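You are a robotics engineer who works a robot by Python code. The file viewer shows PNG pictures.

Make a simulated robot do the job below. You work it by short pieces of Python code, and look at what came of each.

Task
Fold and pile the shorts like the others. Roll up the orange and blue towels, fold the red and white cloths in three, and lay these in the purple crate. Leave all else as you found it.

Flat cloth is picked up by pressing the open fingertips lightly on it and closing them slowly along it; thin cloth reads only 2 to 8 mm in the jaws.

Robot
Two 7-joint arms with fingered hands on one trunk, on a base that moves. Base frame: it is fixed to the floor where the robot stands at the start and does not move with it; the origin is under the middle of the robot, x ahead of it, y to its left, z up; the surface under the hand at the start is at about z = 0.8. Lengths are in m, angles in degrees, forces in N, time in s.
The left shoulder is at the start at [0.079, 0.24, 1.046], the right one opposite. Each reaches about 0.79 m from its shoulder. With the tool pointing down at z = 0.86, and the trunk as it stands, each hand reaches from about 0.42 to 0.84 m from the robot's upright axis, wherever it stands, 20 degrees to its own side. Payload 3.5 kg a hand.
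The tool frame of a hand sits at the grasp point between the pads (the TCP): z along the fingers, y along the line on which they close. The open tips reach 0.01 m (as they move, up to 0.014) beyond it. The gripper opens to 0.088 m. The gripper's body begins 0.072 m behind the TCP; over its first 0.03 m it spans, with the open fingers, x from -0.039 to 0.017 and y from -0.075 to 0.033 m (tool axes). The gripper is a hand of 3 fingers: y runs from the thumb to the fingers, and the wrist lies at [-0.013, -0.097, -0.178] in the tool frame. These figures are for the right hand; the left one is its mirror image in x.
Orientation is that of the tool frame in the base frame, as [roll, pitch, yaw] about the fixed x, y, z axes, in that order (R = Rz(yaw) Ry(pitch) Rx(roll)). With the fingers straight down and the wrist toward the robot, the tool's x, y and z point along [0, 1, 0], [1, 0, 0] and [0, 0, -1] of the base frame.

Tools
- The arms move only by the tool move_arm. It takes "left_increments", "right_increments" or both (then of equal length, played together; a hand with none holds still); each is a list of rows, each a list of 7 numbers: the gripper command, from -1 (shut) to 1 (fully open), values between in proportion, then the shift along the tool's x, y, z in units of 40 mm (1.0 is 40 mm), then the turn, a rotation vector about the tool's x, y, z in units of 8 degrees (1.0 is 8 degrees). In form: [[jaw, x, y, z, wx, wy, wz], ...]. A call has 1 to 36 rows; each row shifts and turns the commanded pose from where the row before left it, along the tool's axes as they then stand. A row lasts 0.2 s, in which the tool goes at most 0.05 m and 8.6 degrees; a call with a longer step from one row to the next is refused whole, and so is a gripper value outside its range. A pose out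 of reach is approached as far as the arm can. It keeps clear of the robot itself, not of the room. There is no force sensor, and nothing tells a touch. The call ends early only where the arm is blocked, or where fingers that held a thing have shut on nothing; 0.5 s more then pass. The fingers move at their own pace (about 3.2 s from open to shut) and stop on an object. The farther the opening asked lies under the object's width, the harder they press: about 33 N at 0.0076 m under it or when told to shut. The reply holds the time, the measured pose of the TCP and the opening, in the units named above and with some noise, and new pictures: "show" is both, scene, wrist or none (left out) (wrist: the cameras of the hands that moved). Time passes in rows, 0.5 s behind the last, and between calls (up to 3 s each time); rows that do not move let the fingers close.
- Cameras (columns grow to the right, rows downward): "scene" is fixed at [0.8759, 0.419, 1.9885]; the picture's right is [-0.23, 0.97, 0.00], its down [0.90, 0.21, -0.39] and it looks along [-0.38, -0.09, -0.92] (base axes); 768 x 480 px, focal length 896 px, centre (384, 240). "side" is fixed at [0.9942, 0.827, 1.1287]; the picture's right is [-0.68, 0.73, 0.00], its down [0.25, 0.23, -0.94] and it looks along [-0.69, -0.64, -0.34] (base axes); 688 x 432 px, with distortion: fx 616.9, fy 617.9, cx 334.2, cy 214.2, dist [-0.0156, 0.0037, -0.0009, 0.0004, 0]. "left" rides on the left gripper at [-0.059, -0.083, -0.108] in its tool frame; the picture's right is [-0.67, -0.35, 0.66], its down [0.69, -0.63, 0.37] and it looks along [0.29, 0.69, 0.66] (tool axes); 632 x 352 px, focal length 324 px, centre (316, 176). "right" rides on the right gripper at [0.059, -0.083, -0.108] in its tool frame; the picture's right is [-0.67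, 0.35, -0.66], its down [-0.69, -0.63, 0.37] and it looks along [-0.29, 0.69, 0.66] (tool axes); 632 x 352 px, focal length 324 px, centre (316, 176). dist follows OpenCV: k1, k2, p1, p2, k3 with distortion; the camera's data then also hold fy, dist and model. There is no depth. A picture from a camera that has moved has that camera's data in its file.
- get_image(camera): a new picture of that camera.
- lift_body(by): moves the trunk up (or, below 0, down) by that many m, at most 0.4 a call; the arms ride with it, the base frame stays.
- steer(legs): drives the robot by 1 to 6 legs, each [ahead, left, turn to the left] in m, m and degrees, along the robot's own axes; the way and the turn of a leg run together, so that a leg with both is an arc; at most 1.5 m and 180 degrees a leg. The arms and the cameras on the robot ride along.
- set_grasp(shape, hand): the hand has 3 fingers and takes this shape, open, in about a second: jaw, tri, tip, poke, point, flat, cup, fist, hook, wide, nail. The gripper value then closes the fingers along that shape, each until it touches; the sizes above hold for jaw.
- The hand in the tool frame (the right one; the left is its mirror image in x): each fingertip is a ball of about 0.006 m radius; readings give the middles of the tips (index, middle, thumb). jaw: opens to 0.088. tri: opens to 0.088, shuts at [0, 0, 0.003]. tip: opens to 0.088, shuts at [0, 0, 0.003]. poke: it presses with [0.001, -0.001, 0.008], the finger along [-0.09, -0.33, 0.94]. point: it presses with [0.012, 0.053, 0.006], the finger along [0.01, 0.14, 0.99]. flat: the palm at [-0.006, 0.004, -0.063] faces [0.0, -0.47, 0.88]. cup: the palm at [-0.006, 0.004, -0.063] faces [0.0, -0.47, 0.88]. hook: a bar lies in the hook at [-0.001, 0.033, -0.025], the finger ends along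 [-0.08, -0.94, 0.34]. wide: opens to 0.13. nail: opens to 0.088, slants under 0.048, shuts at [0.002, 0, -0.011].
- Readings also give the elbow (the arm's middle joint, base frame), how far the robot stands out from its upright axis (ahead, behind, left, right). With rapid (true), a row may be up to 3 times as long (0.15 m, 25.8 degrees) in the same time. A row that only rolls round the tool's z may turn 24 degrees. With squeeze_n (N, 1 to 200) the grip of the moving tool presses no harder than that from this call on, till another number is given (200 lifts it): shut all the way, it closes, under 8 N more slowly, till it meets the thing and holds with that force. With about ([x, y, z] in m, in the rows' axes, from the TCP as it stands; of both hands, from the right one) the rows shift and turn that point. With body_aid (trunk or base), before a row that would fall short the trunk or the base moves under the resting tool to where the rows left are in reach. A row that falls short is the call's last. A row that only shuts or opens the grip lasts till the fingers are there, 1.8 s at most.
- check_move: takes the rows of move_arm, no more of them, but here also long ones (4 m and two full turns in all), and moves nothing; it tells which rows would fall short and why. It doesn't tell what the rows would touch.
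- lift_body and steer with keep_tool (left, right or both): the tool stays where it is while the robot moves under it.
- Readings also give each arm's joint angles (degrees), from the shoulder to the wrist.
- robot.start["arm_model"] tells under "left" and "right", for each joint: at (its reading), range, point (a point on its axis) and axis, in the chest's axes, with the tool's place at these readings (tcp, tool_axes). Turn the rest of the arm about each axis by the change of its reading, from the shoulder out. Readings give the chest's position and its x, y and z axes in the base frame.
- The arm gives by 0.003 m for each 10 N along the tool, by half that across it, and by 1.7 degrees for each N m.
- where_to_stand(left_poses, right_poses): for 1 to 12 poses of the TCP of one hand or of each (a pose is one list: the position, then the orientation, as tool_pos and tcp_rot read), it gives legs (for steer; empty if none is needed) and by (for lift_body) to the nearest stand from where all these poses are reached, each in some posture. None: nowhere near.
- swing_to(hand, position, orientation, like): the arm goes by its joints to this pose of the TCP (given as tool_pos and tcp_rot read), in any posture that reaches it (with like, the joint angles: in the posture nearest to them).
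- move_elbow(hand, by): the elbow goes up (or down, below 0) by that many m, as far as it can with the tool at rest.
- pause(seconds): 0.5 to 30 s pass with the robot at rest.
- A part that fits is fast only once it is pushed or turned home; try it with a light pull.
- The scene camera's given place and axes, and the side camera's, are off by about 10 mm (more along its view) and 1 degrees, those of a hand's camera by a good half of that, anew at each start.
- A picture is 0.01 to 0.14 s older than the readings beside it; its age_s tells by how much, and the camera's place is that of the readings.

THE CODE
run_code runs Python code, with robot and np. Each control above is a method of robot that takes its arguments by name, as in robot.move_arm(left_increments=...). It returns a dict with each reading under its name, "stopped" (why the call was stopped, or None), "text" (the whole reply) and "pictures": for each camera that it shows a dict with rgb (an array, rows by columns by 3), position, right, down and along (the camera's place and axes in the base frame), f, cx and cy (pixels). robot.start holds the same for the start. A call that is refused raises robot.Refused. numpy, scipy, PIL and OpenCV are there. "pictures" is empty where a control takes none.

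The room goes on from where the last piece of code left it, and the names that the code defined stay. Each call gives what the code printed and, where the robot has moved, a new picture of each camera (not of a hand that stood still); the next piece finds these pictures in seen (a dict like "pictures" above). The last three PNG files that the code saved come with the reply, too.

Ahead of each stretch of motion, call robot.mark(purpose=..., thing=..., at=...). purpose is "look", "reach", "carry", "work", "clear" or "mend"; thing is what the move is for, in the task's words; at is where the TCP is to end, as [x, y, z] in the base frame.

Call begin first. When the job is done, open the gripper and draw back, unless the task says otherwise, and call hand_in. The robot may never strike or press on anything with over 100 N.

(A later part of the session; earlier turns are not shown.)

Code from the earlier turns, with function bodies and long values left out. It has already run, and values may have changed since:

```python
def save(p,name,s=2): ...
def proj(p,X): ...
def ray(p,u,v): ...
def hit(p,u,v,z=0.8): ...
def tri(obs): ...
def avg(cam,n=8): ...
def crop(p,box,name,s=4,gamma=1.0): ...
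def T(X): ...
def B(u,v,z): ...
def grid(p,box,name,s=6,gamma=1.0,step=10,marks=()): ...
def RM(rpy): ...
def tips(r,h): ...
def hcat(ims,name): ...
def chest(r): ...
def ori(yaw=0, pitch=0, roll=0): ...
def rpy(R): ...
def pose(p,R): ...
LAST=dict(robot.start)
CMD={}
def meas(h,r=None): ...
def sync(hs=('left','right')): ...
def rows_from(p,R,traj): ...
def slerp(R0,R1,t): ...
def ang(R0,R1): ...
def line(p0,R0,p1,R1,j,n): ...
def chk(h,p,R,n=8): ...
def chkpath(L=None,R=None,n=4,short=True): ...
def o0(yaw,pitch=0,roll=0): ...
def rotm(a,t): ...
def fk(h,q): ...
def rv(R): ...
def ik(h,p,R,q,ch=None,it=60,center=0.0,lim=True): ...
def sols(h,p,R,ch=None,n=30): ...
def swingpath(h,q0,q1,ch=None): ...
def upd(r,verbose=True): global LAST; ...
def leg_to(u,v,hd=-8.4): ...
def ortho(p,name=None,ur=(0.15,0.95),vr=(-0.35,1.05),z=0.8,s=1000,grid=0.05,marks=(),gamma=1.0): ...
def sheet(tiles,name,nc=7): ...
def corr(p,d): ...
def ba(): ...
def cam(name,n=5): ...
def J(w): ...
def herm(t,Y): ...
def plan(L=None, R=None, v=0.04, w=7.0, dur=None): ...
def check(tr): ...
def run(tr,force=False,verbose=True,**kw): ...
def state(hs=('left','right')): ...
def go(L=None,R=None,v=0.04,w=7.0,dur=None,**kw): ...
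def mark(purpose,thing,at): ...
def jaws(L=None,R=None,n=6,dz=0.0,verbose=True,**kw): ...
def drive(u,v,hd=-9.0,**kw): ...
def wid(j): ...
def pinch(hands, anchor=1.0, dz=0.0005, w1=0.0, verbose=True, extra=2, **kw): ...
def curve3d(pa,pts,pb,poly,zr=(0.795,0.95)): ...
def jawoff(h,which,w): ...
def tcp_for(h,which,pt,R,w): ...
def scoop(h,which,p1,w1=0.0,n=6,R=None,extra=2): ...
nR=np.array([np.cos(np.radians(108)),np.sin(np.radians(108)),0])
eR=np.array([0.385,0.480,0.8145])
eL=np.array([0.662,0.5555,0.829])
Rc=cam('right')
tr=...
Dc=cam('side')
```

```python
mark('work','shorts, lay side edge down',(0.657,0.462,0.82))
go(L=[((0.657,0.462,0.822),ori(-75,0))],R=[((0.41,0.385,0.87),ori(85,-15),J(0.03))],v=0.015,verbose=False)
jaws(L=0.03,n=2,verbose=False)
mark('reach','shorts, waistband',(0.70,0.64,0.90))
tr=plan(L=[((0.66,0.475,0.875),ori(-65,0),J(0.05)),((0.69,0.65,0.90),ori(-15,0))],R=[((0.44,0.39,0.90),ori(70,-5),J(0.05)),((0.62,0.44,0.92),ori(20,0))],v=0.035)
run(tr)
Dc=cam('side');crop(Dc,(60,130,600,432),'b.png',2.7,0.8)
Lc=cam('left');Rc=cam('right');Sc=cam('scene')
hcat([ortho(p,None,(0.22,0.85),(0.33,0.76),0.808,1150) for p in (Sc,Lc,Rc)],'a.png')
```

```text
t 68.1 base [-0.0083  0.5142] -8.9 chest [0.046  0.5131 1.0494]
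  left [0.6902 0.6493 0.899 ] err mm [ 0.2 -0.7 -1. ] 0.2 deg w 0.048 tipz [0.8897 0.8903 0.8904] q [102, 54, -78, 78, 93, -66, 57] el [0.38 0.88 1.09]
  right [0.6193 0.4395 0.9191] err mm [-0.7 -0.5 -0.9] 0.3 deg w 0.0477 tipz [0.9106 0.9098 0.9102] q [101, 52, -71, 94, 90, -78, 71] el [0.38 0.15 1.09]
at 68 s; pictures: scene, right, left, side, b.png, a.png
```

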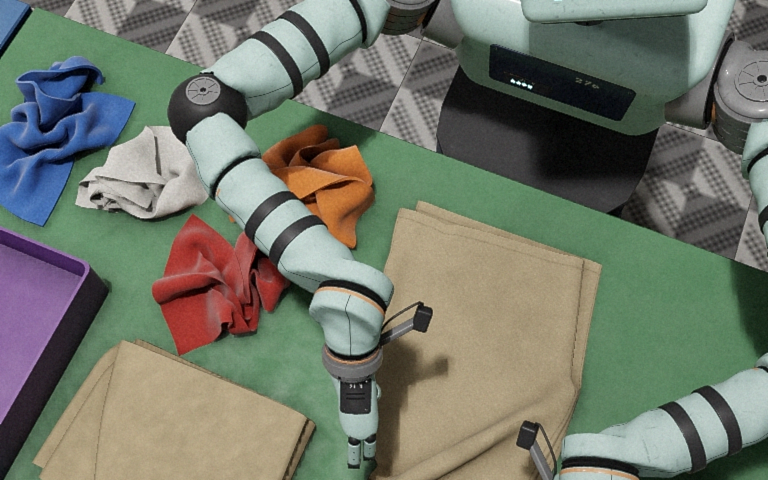

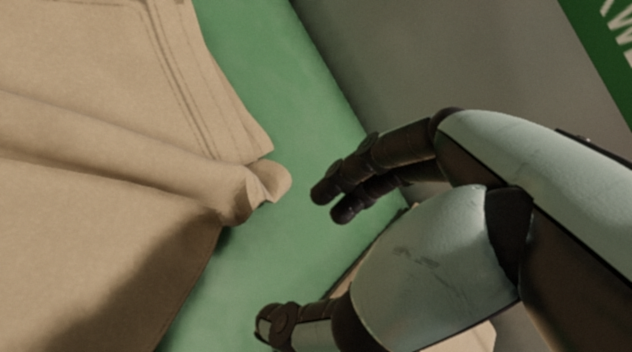

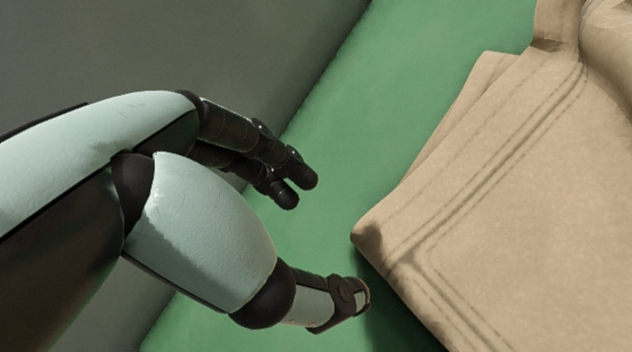

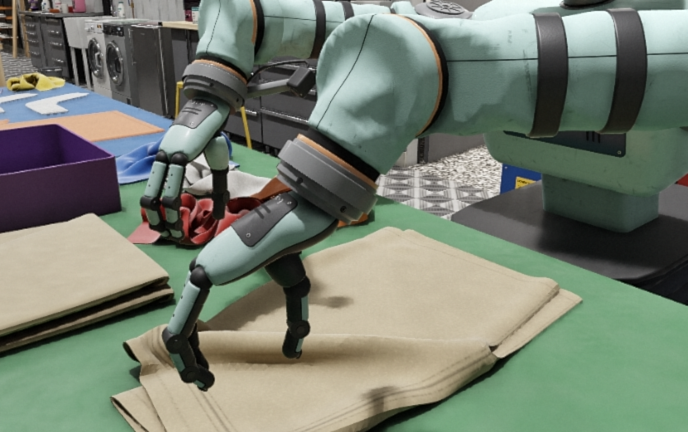

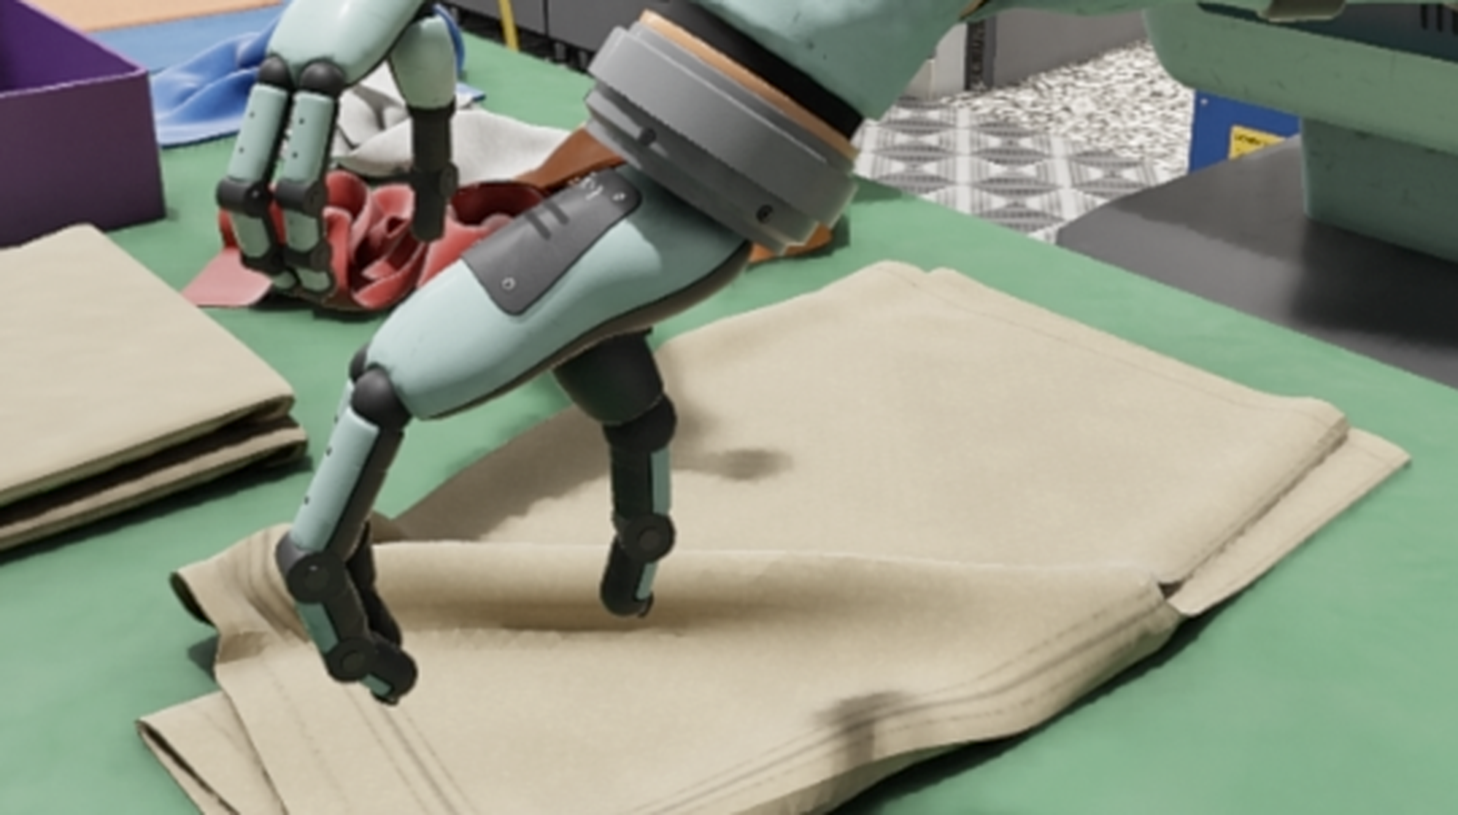

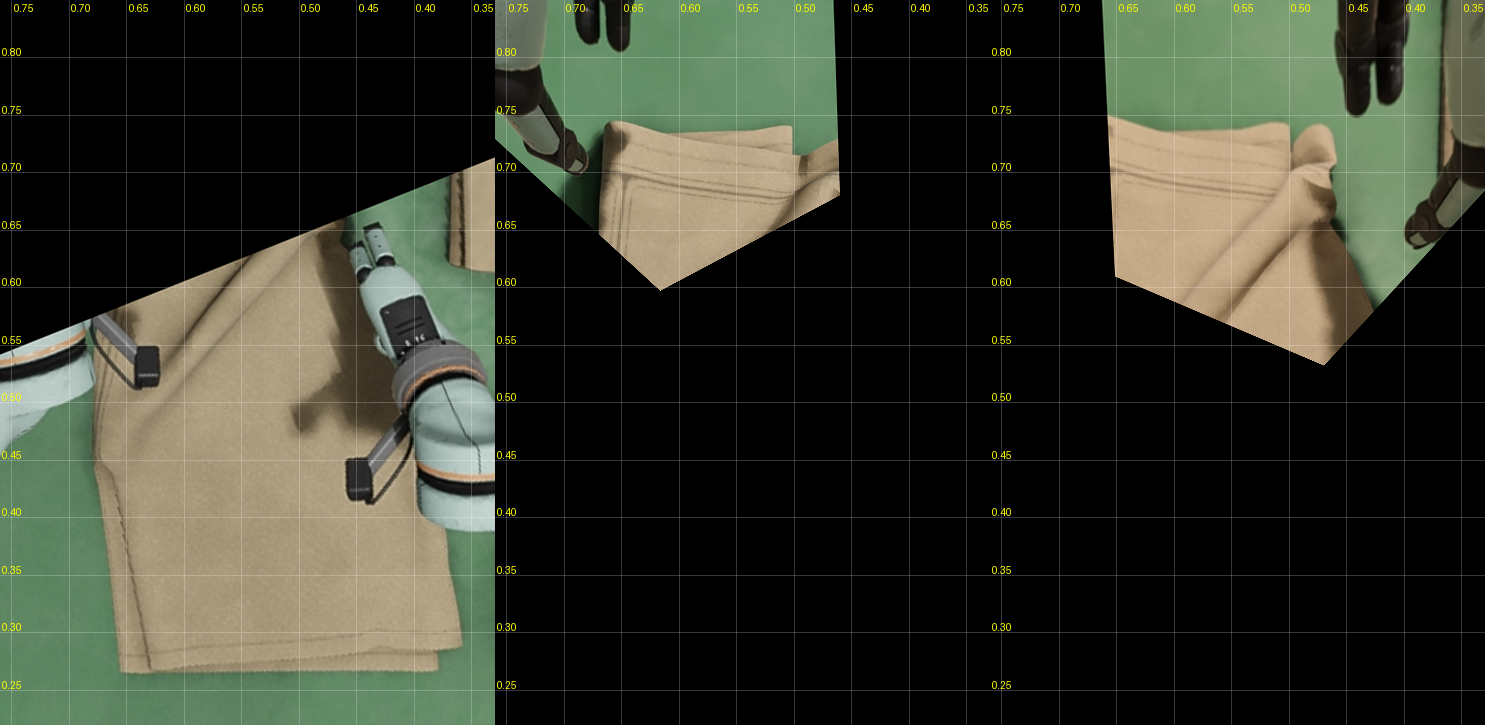

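```python
state()
Dc=cam('side');Rc=cam('right');Lc=cam('left')
hcat([grid(Dc,(100,300,230,432),None,5.5,0.8),grid(Rc,(180,110,310,250),None,5.5,0.7)],'a.png')
```

```text
t 68.1 base [-0.0083  0.5142] -8.9 chest [0.046  0.5131 1.0494]
  left [0.6902 0.6493 0.899 ] err mm [ 0.2 -0.7 -1. ] 0.2 deg w 0.048 tipz [0.8897 0.8903 0.8904] q [102, 54, -78, 78, 93, -66, 57] el [0.38 0.88 1.09]
  right [0.6193 0.4395 0.9191] err mm [-0.7 -0.5 -0.9] 0.3 deg w 0.0477 tipz [0.9106 0.9098 0.9102] q [101, 52, -71, 94, 90, -78, 71] el [0.38 0.15 1.09]
at 68 s; pictures: a.png
```

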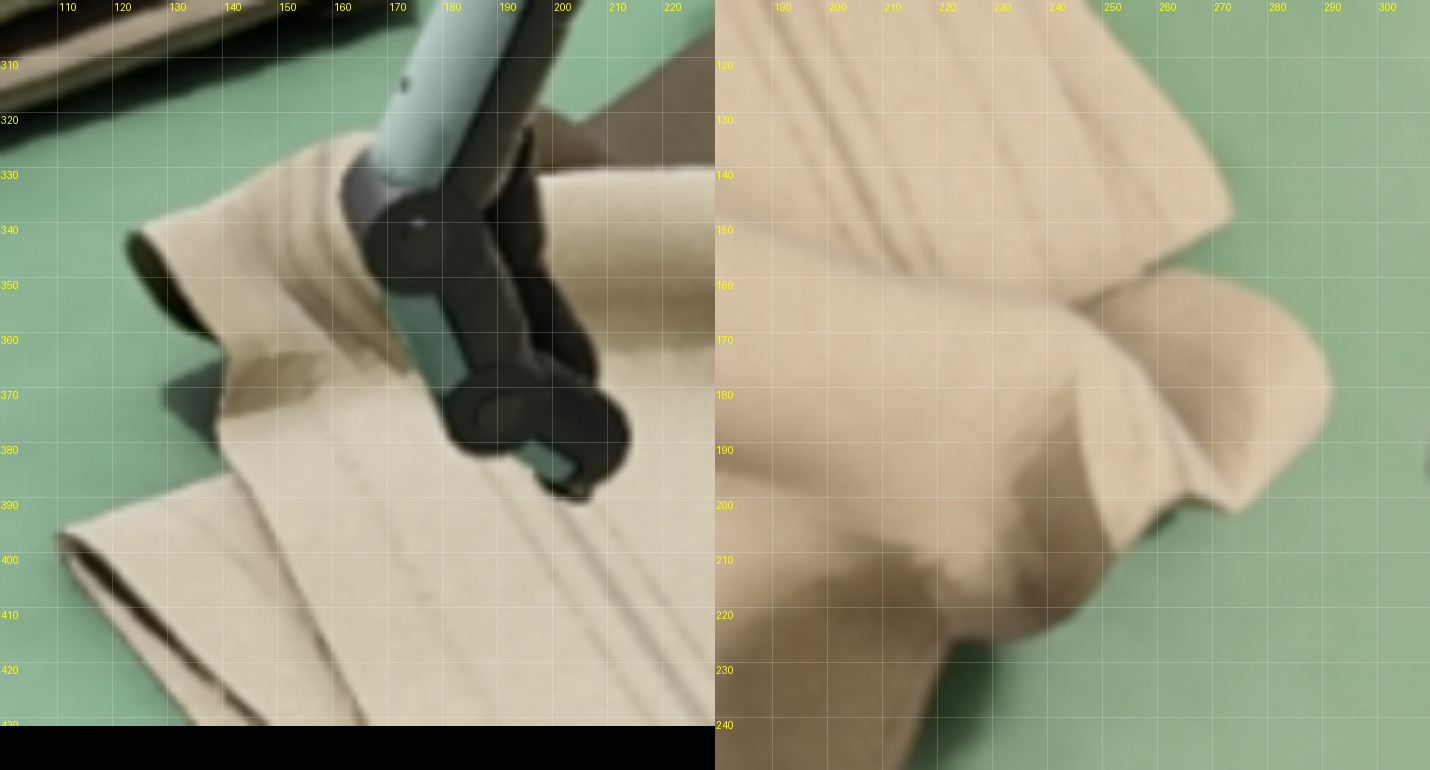

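```python
def t3(*obs):
    X,e=tri(obs);print(T(X),[x.tolist() for x in e]);return T(X)
t3((Dc,123,342),(Rc,291,179));t3((Dc,110,397),(Rc,274,148));t3((Dc,139,362),(Rc,268,158))
curve3d(Rc,[(291,179),(284,192),(275,202),(266,200),(252,210),(240,224),(222,226),(215,249)],Dc,[(123,342),(140,335),(155,326),(168,323),(185,322),(197,316),(206,322)],zr=(0.8,0.86))
ortho(Rc,'a.png',(0.6,0.8),(0.42,0.62),0.825,4000,grid=0.02)
```

```text
[0.7152 0.4683 0.8341] [[0.2, 0.1], [0.3, 0.0]]
[0.7431 0.5013 0.807 ] [[-0.3, -0.1], [-0.3, -0.0]]
[0.7125 0.4934 0.8253] [[-0.9, -0.5], [-1.1, -0.1]]
(291, 179) [0.7145 0.4684 0.8345] 0.1
(284, 192) [0.7035 0.4626 0.8315] 0.2
(275, 202) [0.69   0.4599 0.832 ] 0.2
(266, 200) [0.6797 0.4648 0.837 ] 0.2
(252, 210) [0.667 0.464 0.834] 0.3
(240, 224) [0.6561 0.4602 0.829 ] 0.2
(222, 226) [0.6418 0.4656 0.8325] 0.2
(215, 249) [0.6337 0.4553 0.8245] 0.1
at 68 s; pictures: a.png
```

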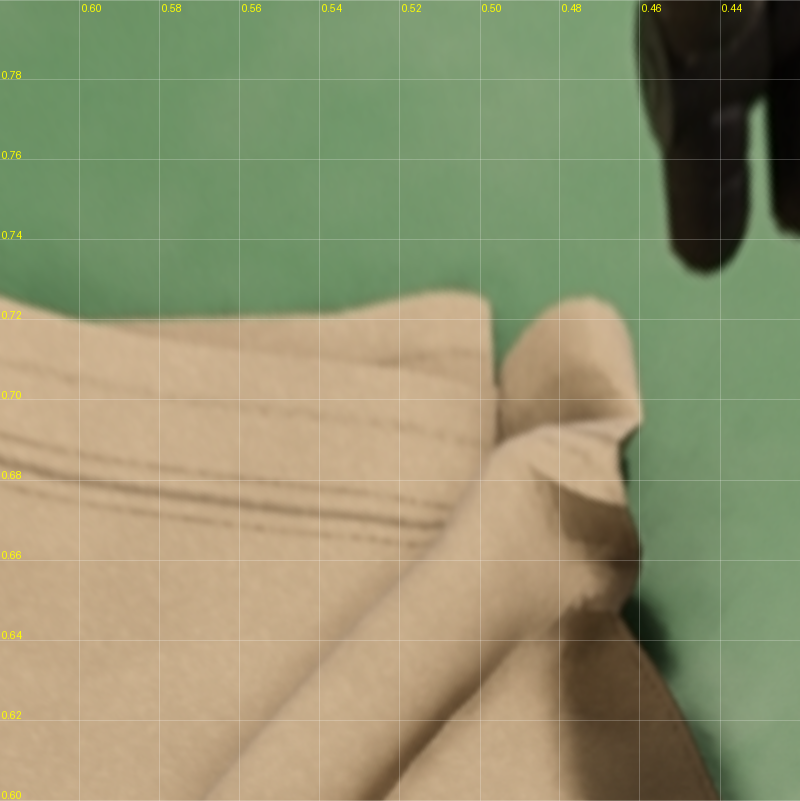

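```python
RR=ori(58,35);pR=tcp_for('right','thumb',(0.684,0.449,0.817),RR,0.036);print(pR)
tr=plan(L=[((0.68,0.72,0.91),ori(-15,0)),((0.67,0.76,0.91),)],R=[(pR+[-0.012,-0.015,0.035],ori(50,28),J(0.036)),(pR,RR)],v=[0.03,0.015])
mark('reach','shorts, upper waist corner',pR);run(tr)
Dc=cam('side');crop(Dc,(40,200,400,432),'b.png',3.5,0.8)
```

```text
[0.6937 0.4645 0.8328]
t 71.4 base [-0.0083  0.5142] -8.9 chest [0.0459 0.5134 1.0494]
  left [0.6701 0.7591 0.9097] err mm [ 0.1 -0.9 -0.3] 0.2 deg w 0.048 tipz [0.9004 0.901  0.9011] q [98, 70, -76, 85, 99, -63, 45] el [0.33 0.95 1.1 ]
  right [0.6937 0.4642 0.8324] err mm [ 0.  -0.3 -0.4] 0.2 deg w 0.0355 tipz [0.8383 0.8379 0.8089] q [70, 38, -44, 68, 118, -36, -41] el [0.35 0.16 0.92]
at 71 s; pictures: scene, right, left, side, b.png
```

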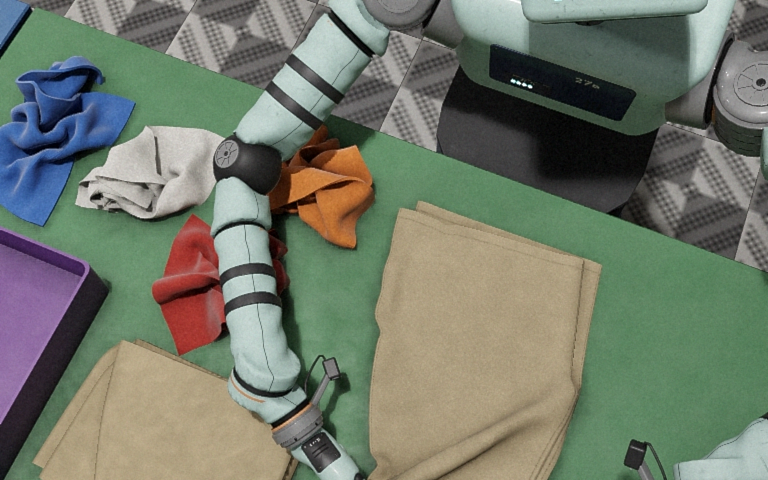

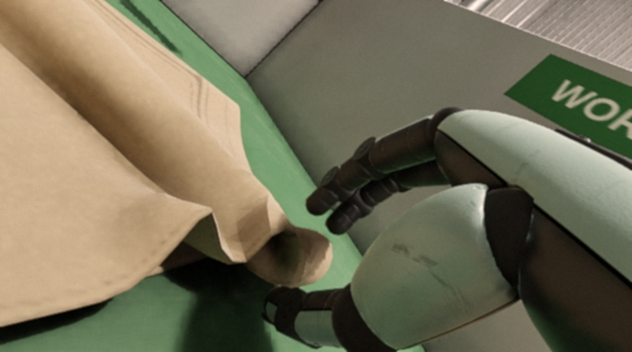

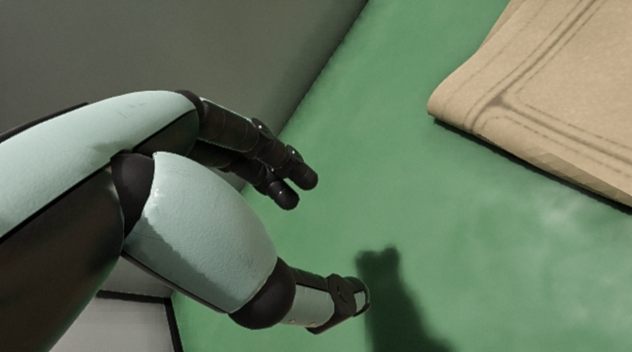

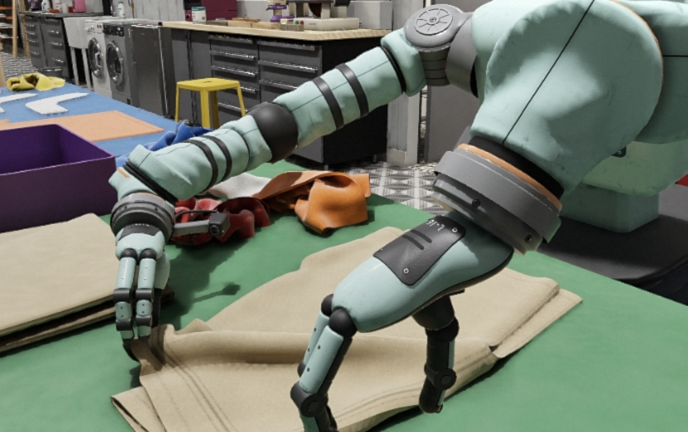

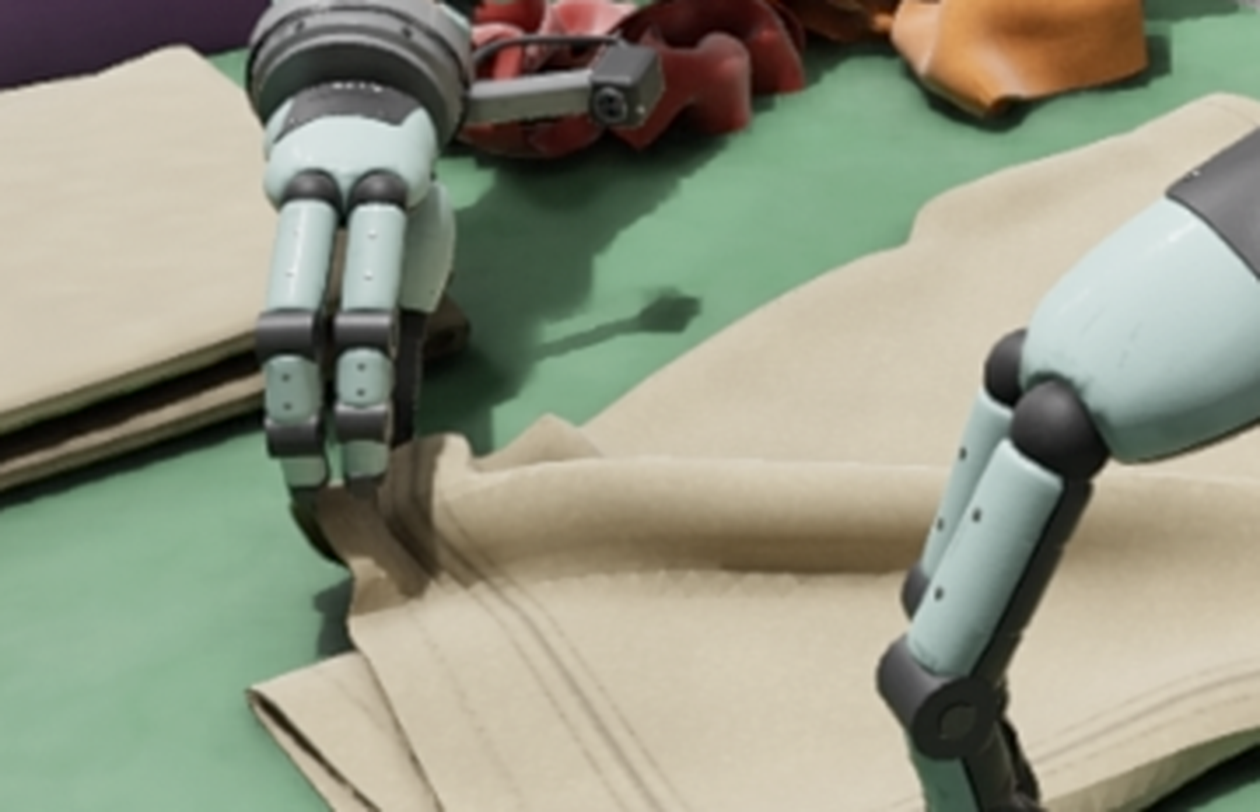

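```python
print(LAST['stands out'],LAST['stands out'][2]+0.514)
mark('reach','shorts, upper waist corner',(0.70,0.478,0.828))
upd(robot.move_elbow(hand='left',by=0.07));print(LAST['stands out'])
p,Q=CMD['right'];th=T(p+Q@jawoff('right','thumb',0.036))
x=scoop('right','thumb',(0.695,0.468,0.8135),w1=0.028,n=3,extra=0);run({'right':x},verbose=False)
run({'right':scoop('right','thumb',(0.698,0.474,0.823),n=6)});print(LAST['right_fingertips'])
```

```text
[0.74, 0.24, 0.51, 0.42] 1.024
t 72.6 stopped None base [-0.0083  0.5142] -8.9 chest [0.0448 0.5134 1.0513]
  left [0.6701 0.7589 0.91  ] [179.9, 0.2, 66.6] w 0.048 q [119, 68, -111, 84, 109, -44, 39] el [0.33 0.92 1.16]
  right [0.6932 0.4637 0.8325] [145.0, 0.0, 139.5] w 0.0355 q [69, 38, -43, 68, 118, -37, -42] el [0.35 0.16 0.92]
[0.74, 0.24, 0.49, 0.42]
t 76.2 base [-0.0083  0.5142] -8.9 chest [0.0459 0.5134 1.0495]
  right [0.7    0.4759 0.8284] err mm [ 0.1 -1.1 -0.1] 0.2 deg w 0.0051 tipz [0.8251 0.8254 0.8222] q [71, 36, -44, 65, 118, -36, -43] el [0.36 0.18 0.93]
[[0.0055, 0.0082, 0.0025], [-0.0082, 0.0071, 0.0013], [0.0006, -0.0009, -0.0004]]
at 76 s; pictures: scene, right, side
```

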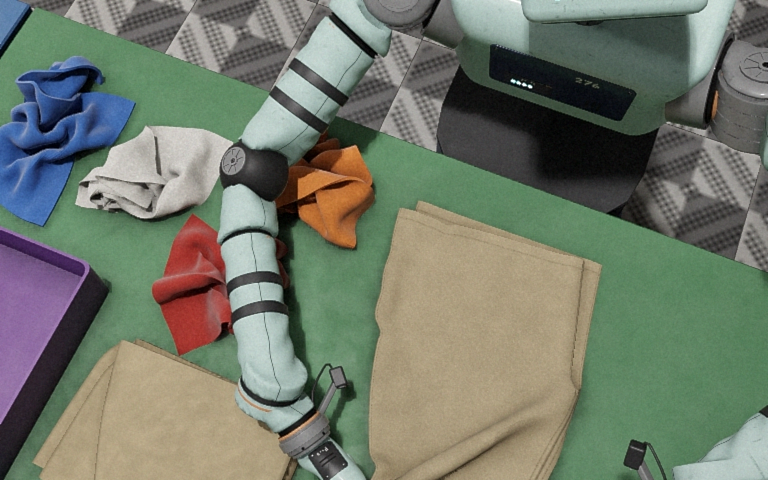

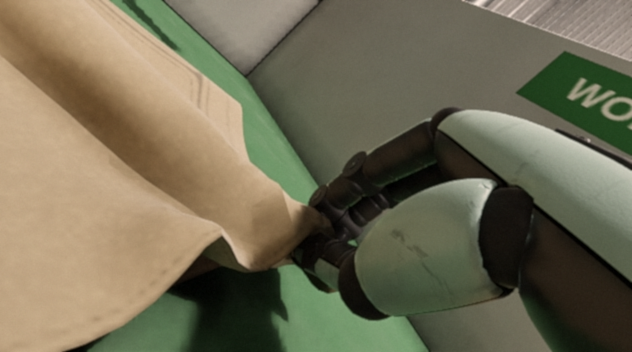

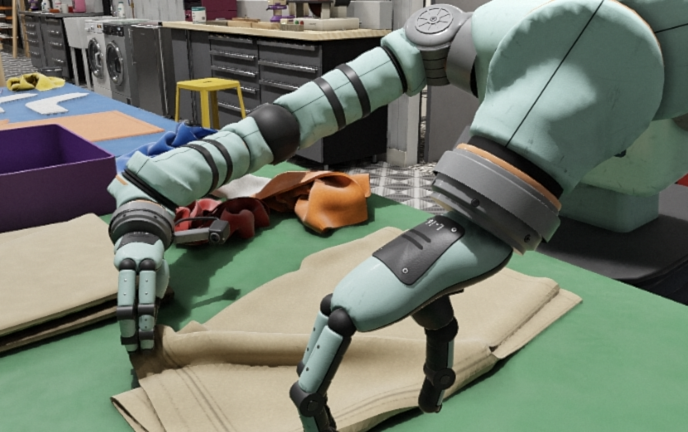

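```python
mark('work','shorts, align upper waist corner',(0.69,0.605,0.93))
go(R=[((0.703,0.525,0.89),ori(60,25)),((0.69,0.605,0.93),ori(62,15))],v=0.025)
Lc=cam('left');save(Lc,'a.png',1.8)
```

```text
t 79.0 base [-0.0083  0.5142] -8.9 chest [0.0461 0.514  1.0495]
  right [0.6901 0.604  0.9302] err mm [ 0.1 -1.   0.2] 0.1 deg w 0.0035 tipz [0.923  0.9249 0.9243] q [102, 22, -60, 46, 114, -56, -10] el [0.4  0.3  1.05]
at 79 s; pictures: scene, right, side, a.png
```

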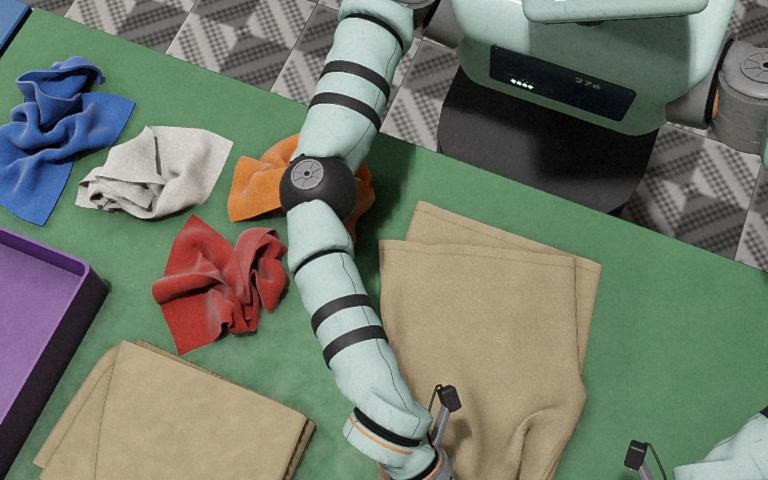

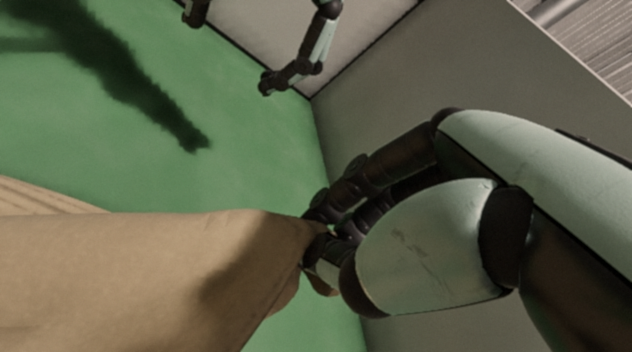

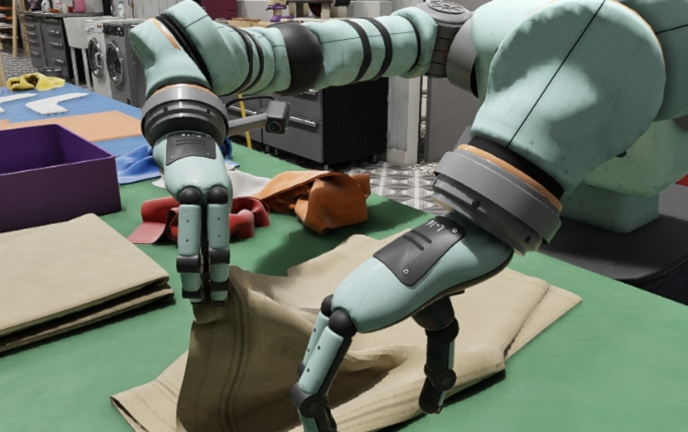

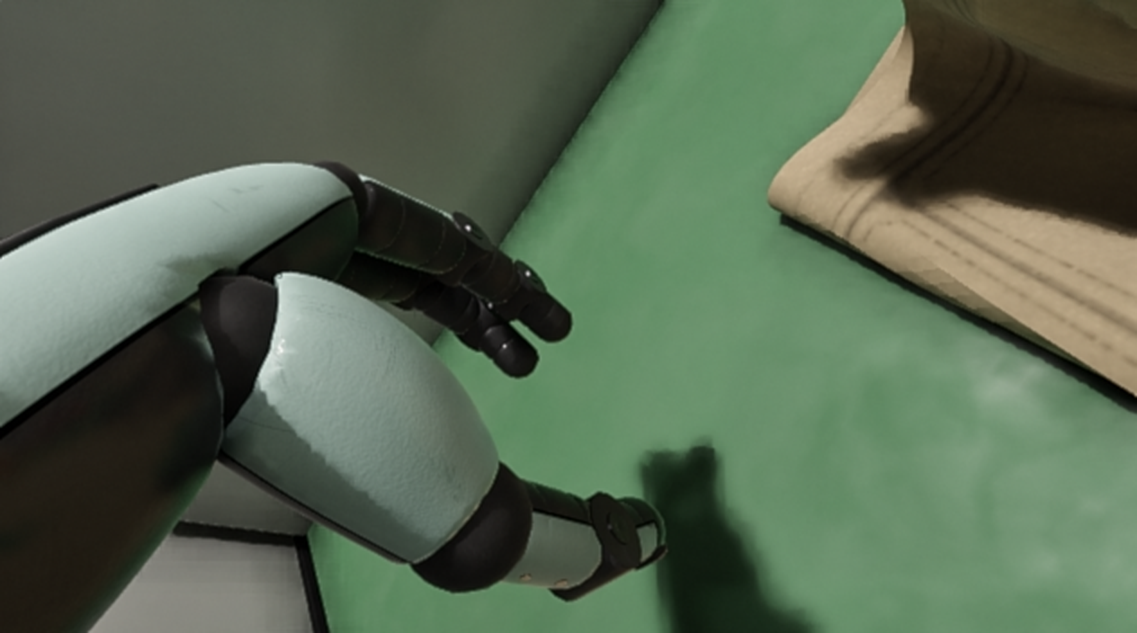

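```python
mark('work','shorts, align upper waist corner',(0.645,0.70,0.95))
go(L=[((0.71,0.82,0.90),ori(-10)),((0.715,0.835,0.90),)],R=[((0.665,0.65,0.945),ori(65,20)),((0.645,0.705,0.95),ori(68,25))],v=0.022);print(LAST['stands out'][2]+0.514)
Lc=cam('left');ortho(Lc,'a.png',(0.55,0.85),(0.55,0.85),0.81,2500)
```

```text
t 81.8 base [-0.0083  0.5142] -8.9 chest [0.0462 0.5144 1.0496]
  left [0.7156 0.8338 0.8998] err mm [ 0.6 -1.2 -0.2] 0.2 deg w 0.048 tipz [0.8904 0.891  0.8914] q [111, 66, -104, 65, 119, -48, 24] el [0.34 0.92 1.13]
  right [0.6446 0.704  0.9501] err mm [-0.4 -1.   0.1] 0.3 deg w 0.0035 tipz [0.9446 0.9458 0.9441] q [102, 15, -60, 50, 110, -44, -12] el [0.4  0.33 1.04]
1.004
at 82 s; pictures: scene, right, left, side, a.png
```

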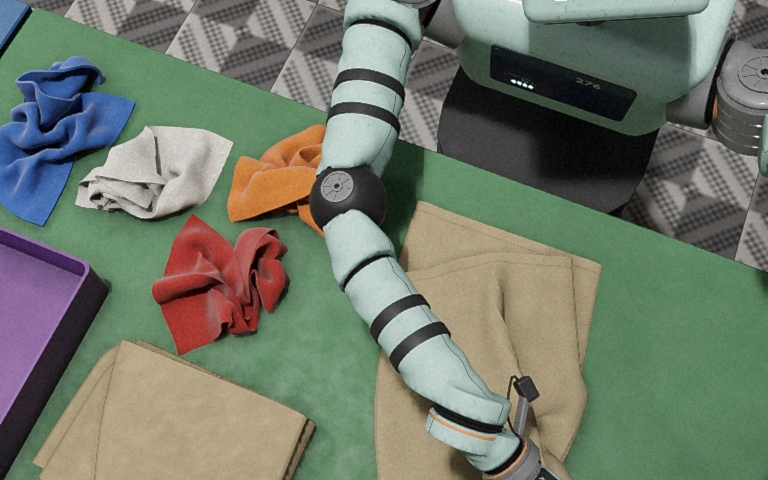

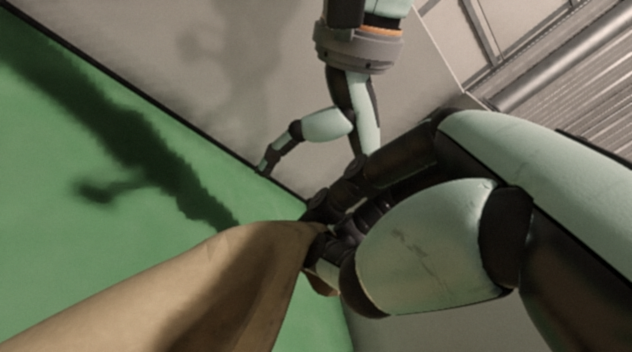

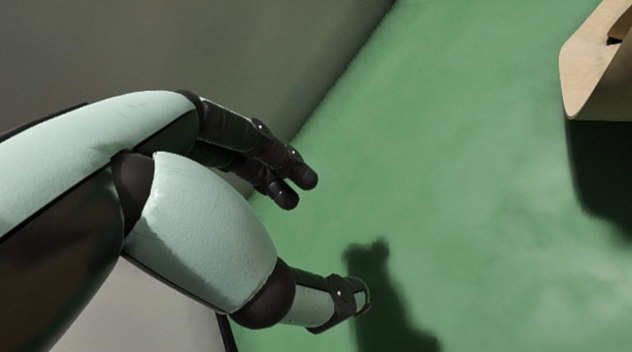

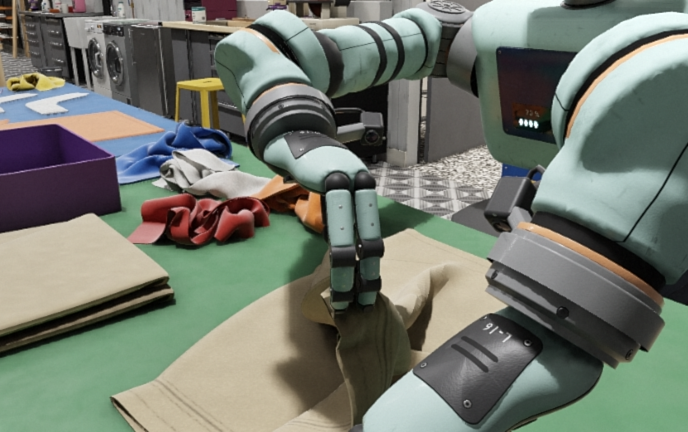

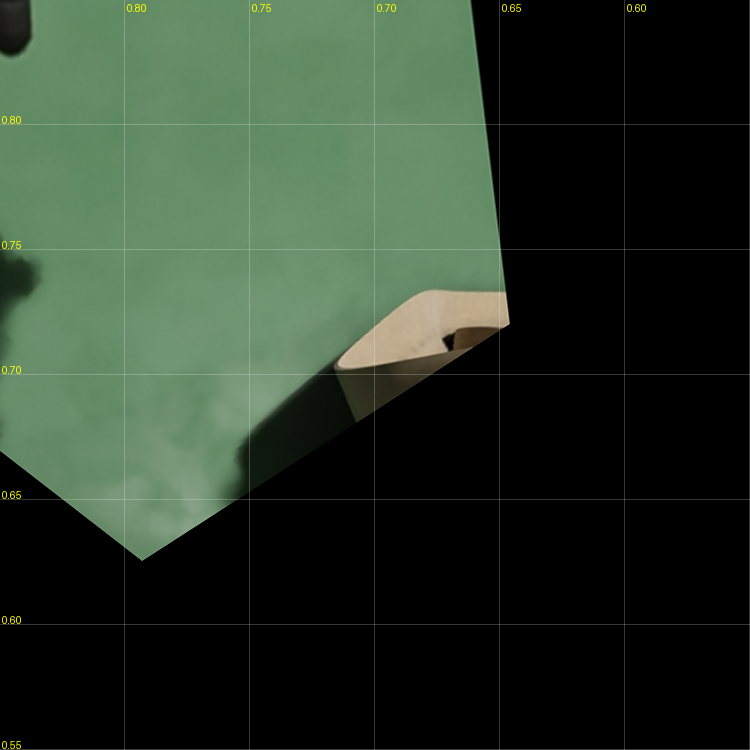

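```python
mark('work','shorts, align upper waist corner',(0.724,0.522,0.835))
go(L=[((0.715,0.82,0.90),),((0.71,0.78,0.90),ori(-12)),((0.71,0.735,0.90),ori(-15))],R=[((0.695,0.635,0.95),ori(62,22)),((0.718,0.555,0.895),ori(58,28)),((0.724,0.522,0.835),ori(56,32))],v=0.025);print(LAST['stands out'][2]+0.514)
Lc=cam('left');Dc=cam('side');Sc=cam('scene');hcat([ortho(Sc,None,(0.22,0.85),(0.3,0.76),0.808,1150),ortho(Lc,None,(0.22,0.85),(0.3,0.76),0.81,1150)],'a.png');crop(Dc,(60,130,600,432),'b.png',2.7,0.8)
```

```text
t 85.4 base [-0.0083  0.5142] -8.9 chest [0.0458 0.5135 1.0503]
  left [0.7102 0.7334 0.8997] err mm [ 0.2 -1.6 -0.3] 0.1 deg w 0.048 tipz [0.8902 0.891  0.8913] q [116, 59, -109, 71, 114, -45, 34] el [0.36 0.88 1.15]
  right [0.7238 0.5208 0.8353] err mm [-0.2 -1.2  0.3] 0.1 deg w 0.0035 tipz [0.8309 0.8318 0.8293] q [79, 28, -48, 54, 113, -36, -38] el [0.38 0.23 0.95]
0.964
at 85 s; pictures: scene, right, left, side, a.png, b.png
```

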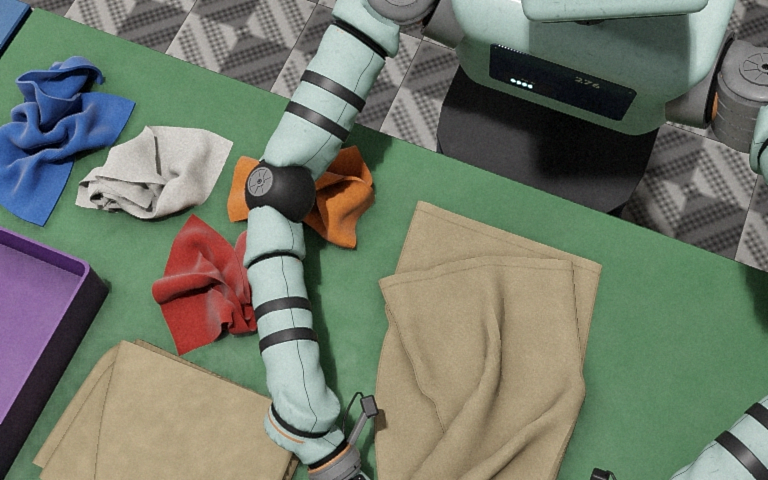

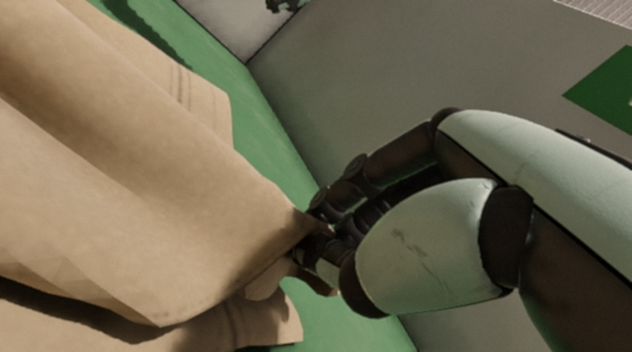

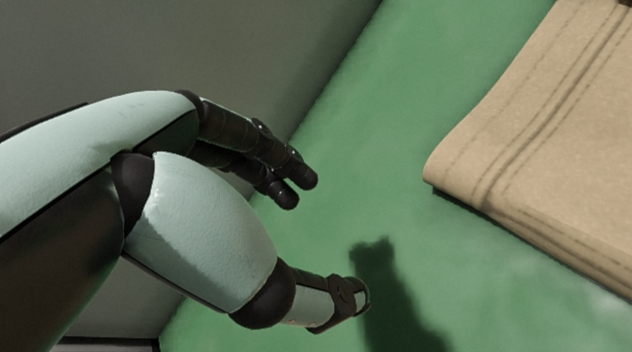

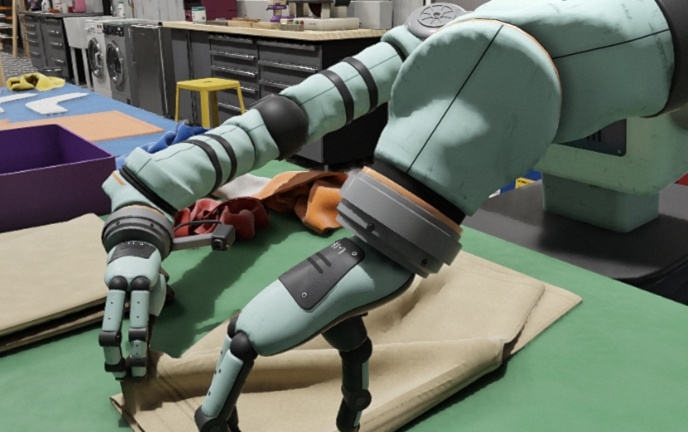

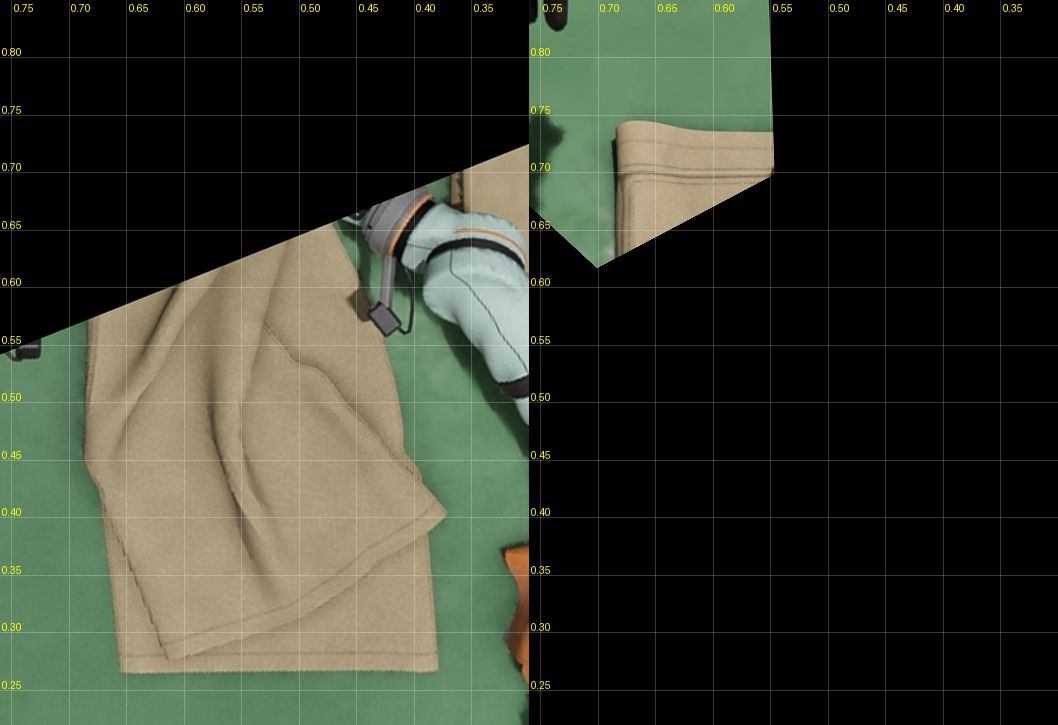

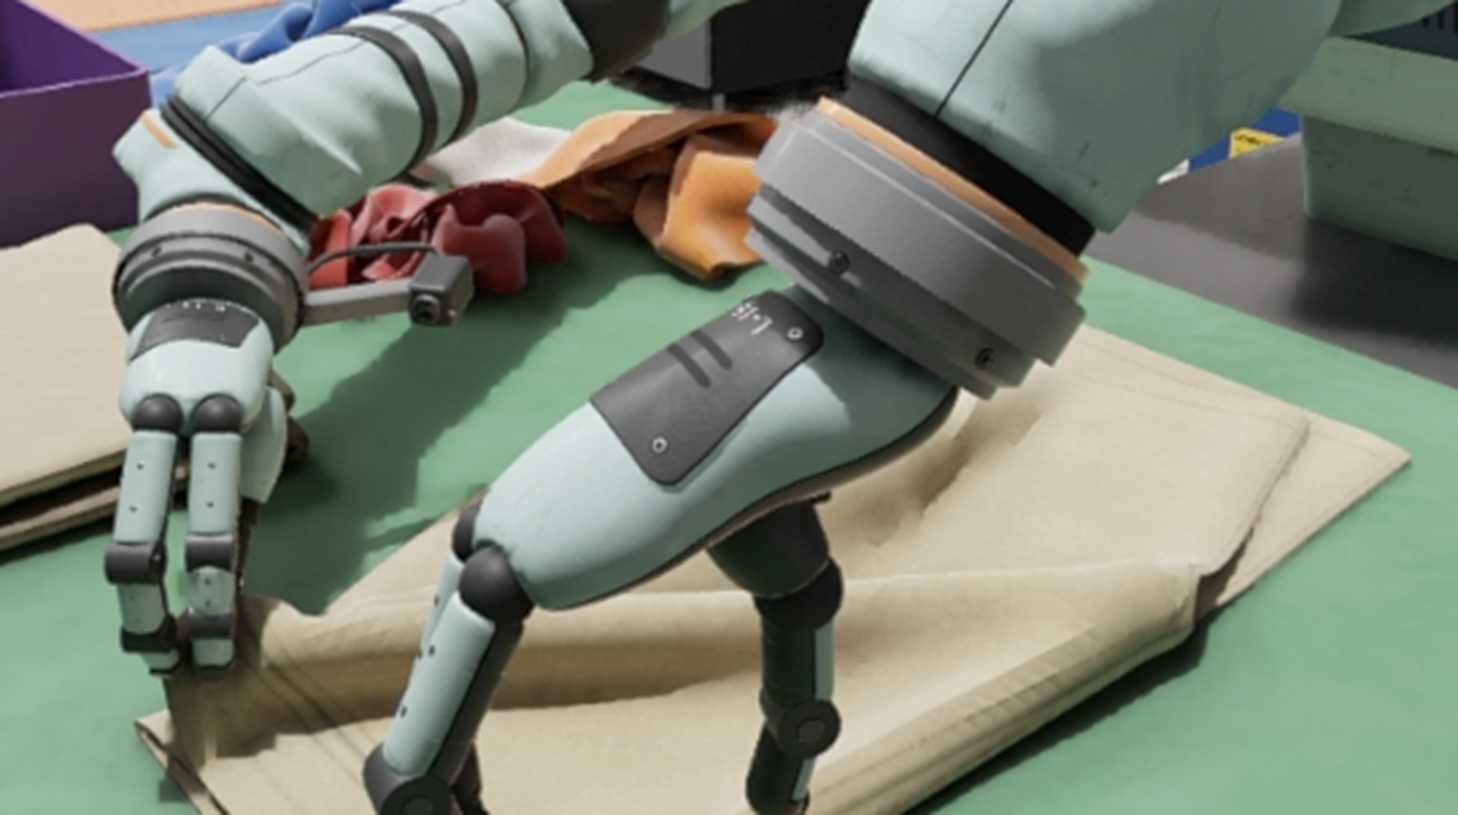

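```python
mark('work','shorts, align upper waist corner',(0.724,0.518,0.821))
go(R=[((0.724,0.518,0.821),)],v=0.012,verbose=False)
mark('reach','shorts, waistband',(0.715,0.52,0.86))
p,Q=CMD['right'];th=T(p+Q@jawoff('right','thumb',0.0))
run({'right':scoop('right','thumb',th+[-0.012,-0.022,-0.001],w1=0.025,n=5,extra=0)},verbose=False)
go(L=[((0.712,0.71,0.89),ori(-15)),((0.716,0.675,0.865),ori(-15),J(0.055))],R=[((0.705,0.487,0.855),ori(42,20),J(0.055)),((0.712,0.508,0.868),ori(15,0))],v=0.025)
Lc=cam('left');Rc=cam('right');hcat([ortho(p,None,(0.6,0.8),(0.44,0.74),0.812,2400,grid=0.02) for p in (Lc,Rc)],'a.png')
```

```text
t 90.6 base [-0.0083  0.5142] -8.9 chest [0.0463 0.5135 1.0494]
  left [0.7163 0.6736 0.8648] err mm [ 0.3 -1.4 -0.2] 0.1 deg w 0.0534 tipz [0.8552 0.8559 0.8571] q [116, 50, -112, 69, 109, -41, 43] el [0.38 0.84 1.14]
  right [0.712  0.5069 0.8679] err mm [-0.  -1.1 -0.1] 0.3 deg w 0.0547 tipz [0.859  0.8593 0.8592] q [105, 28, -80, 55, 90, -66, 60] el [0.41 0.27 1.07]
at 91 s; pictures: scene, right, left, side, a.png
```

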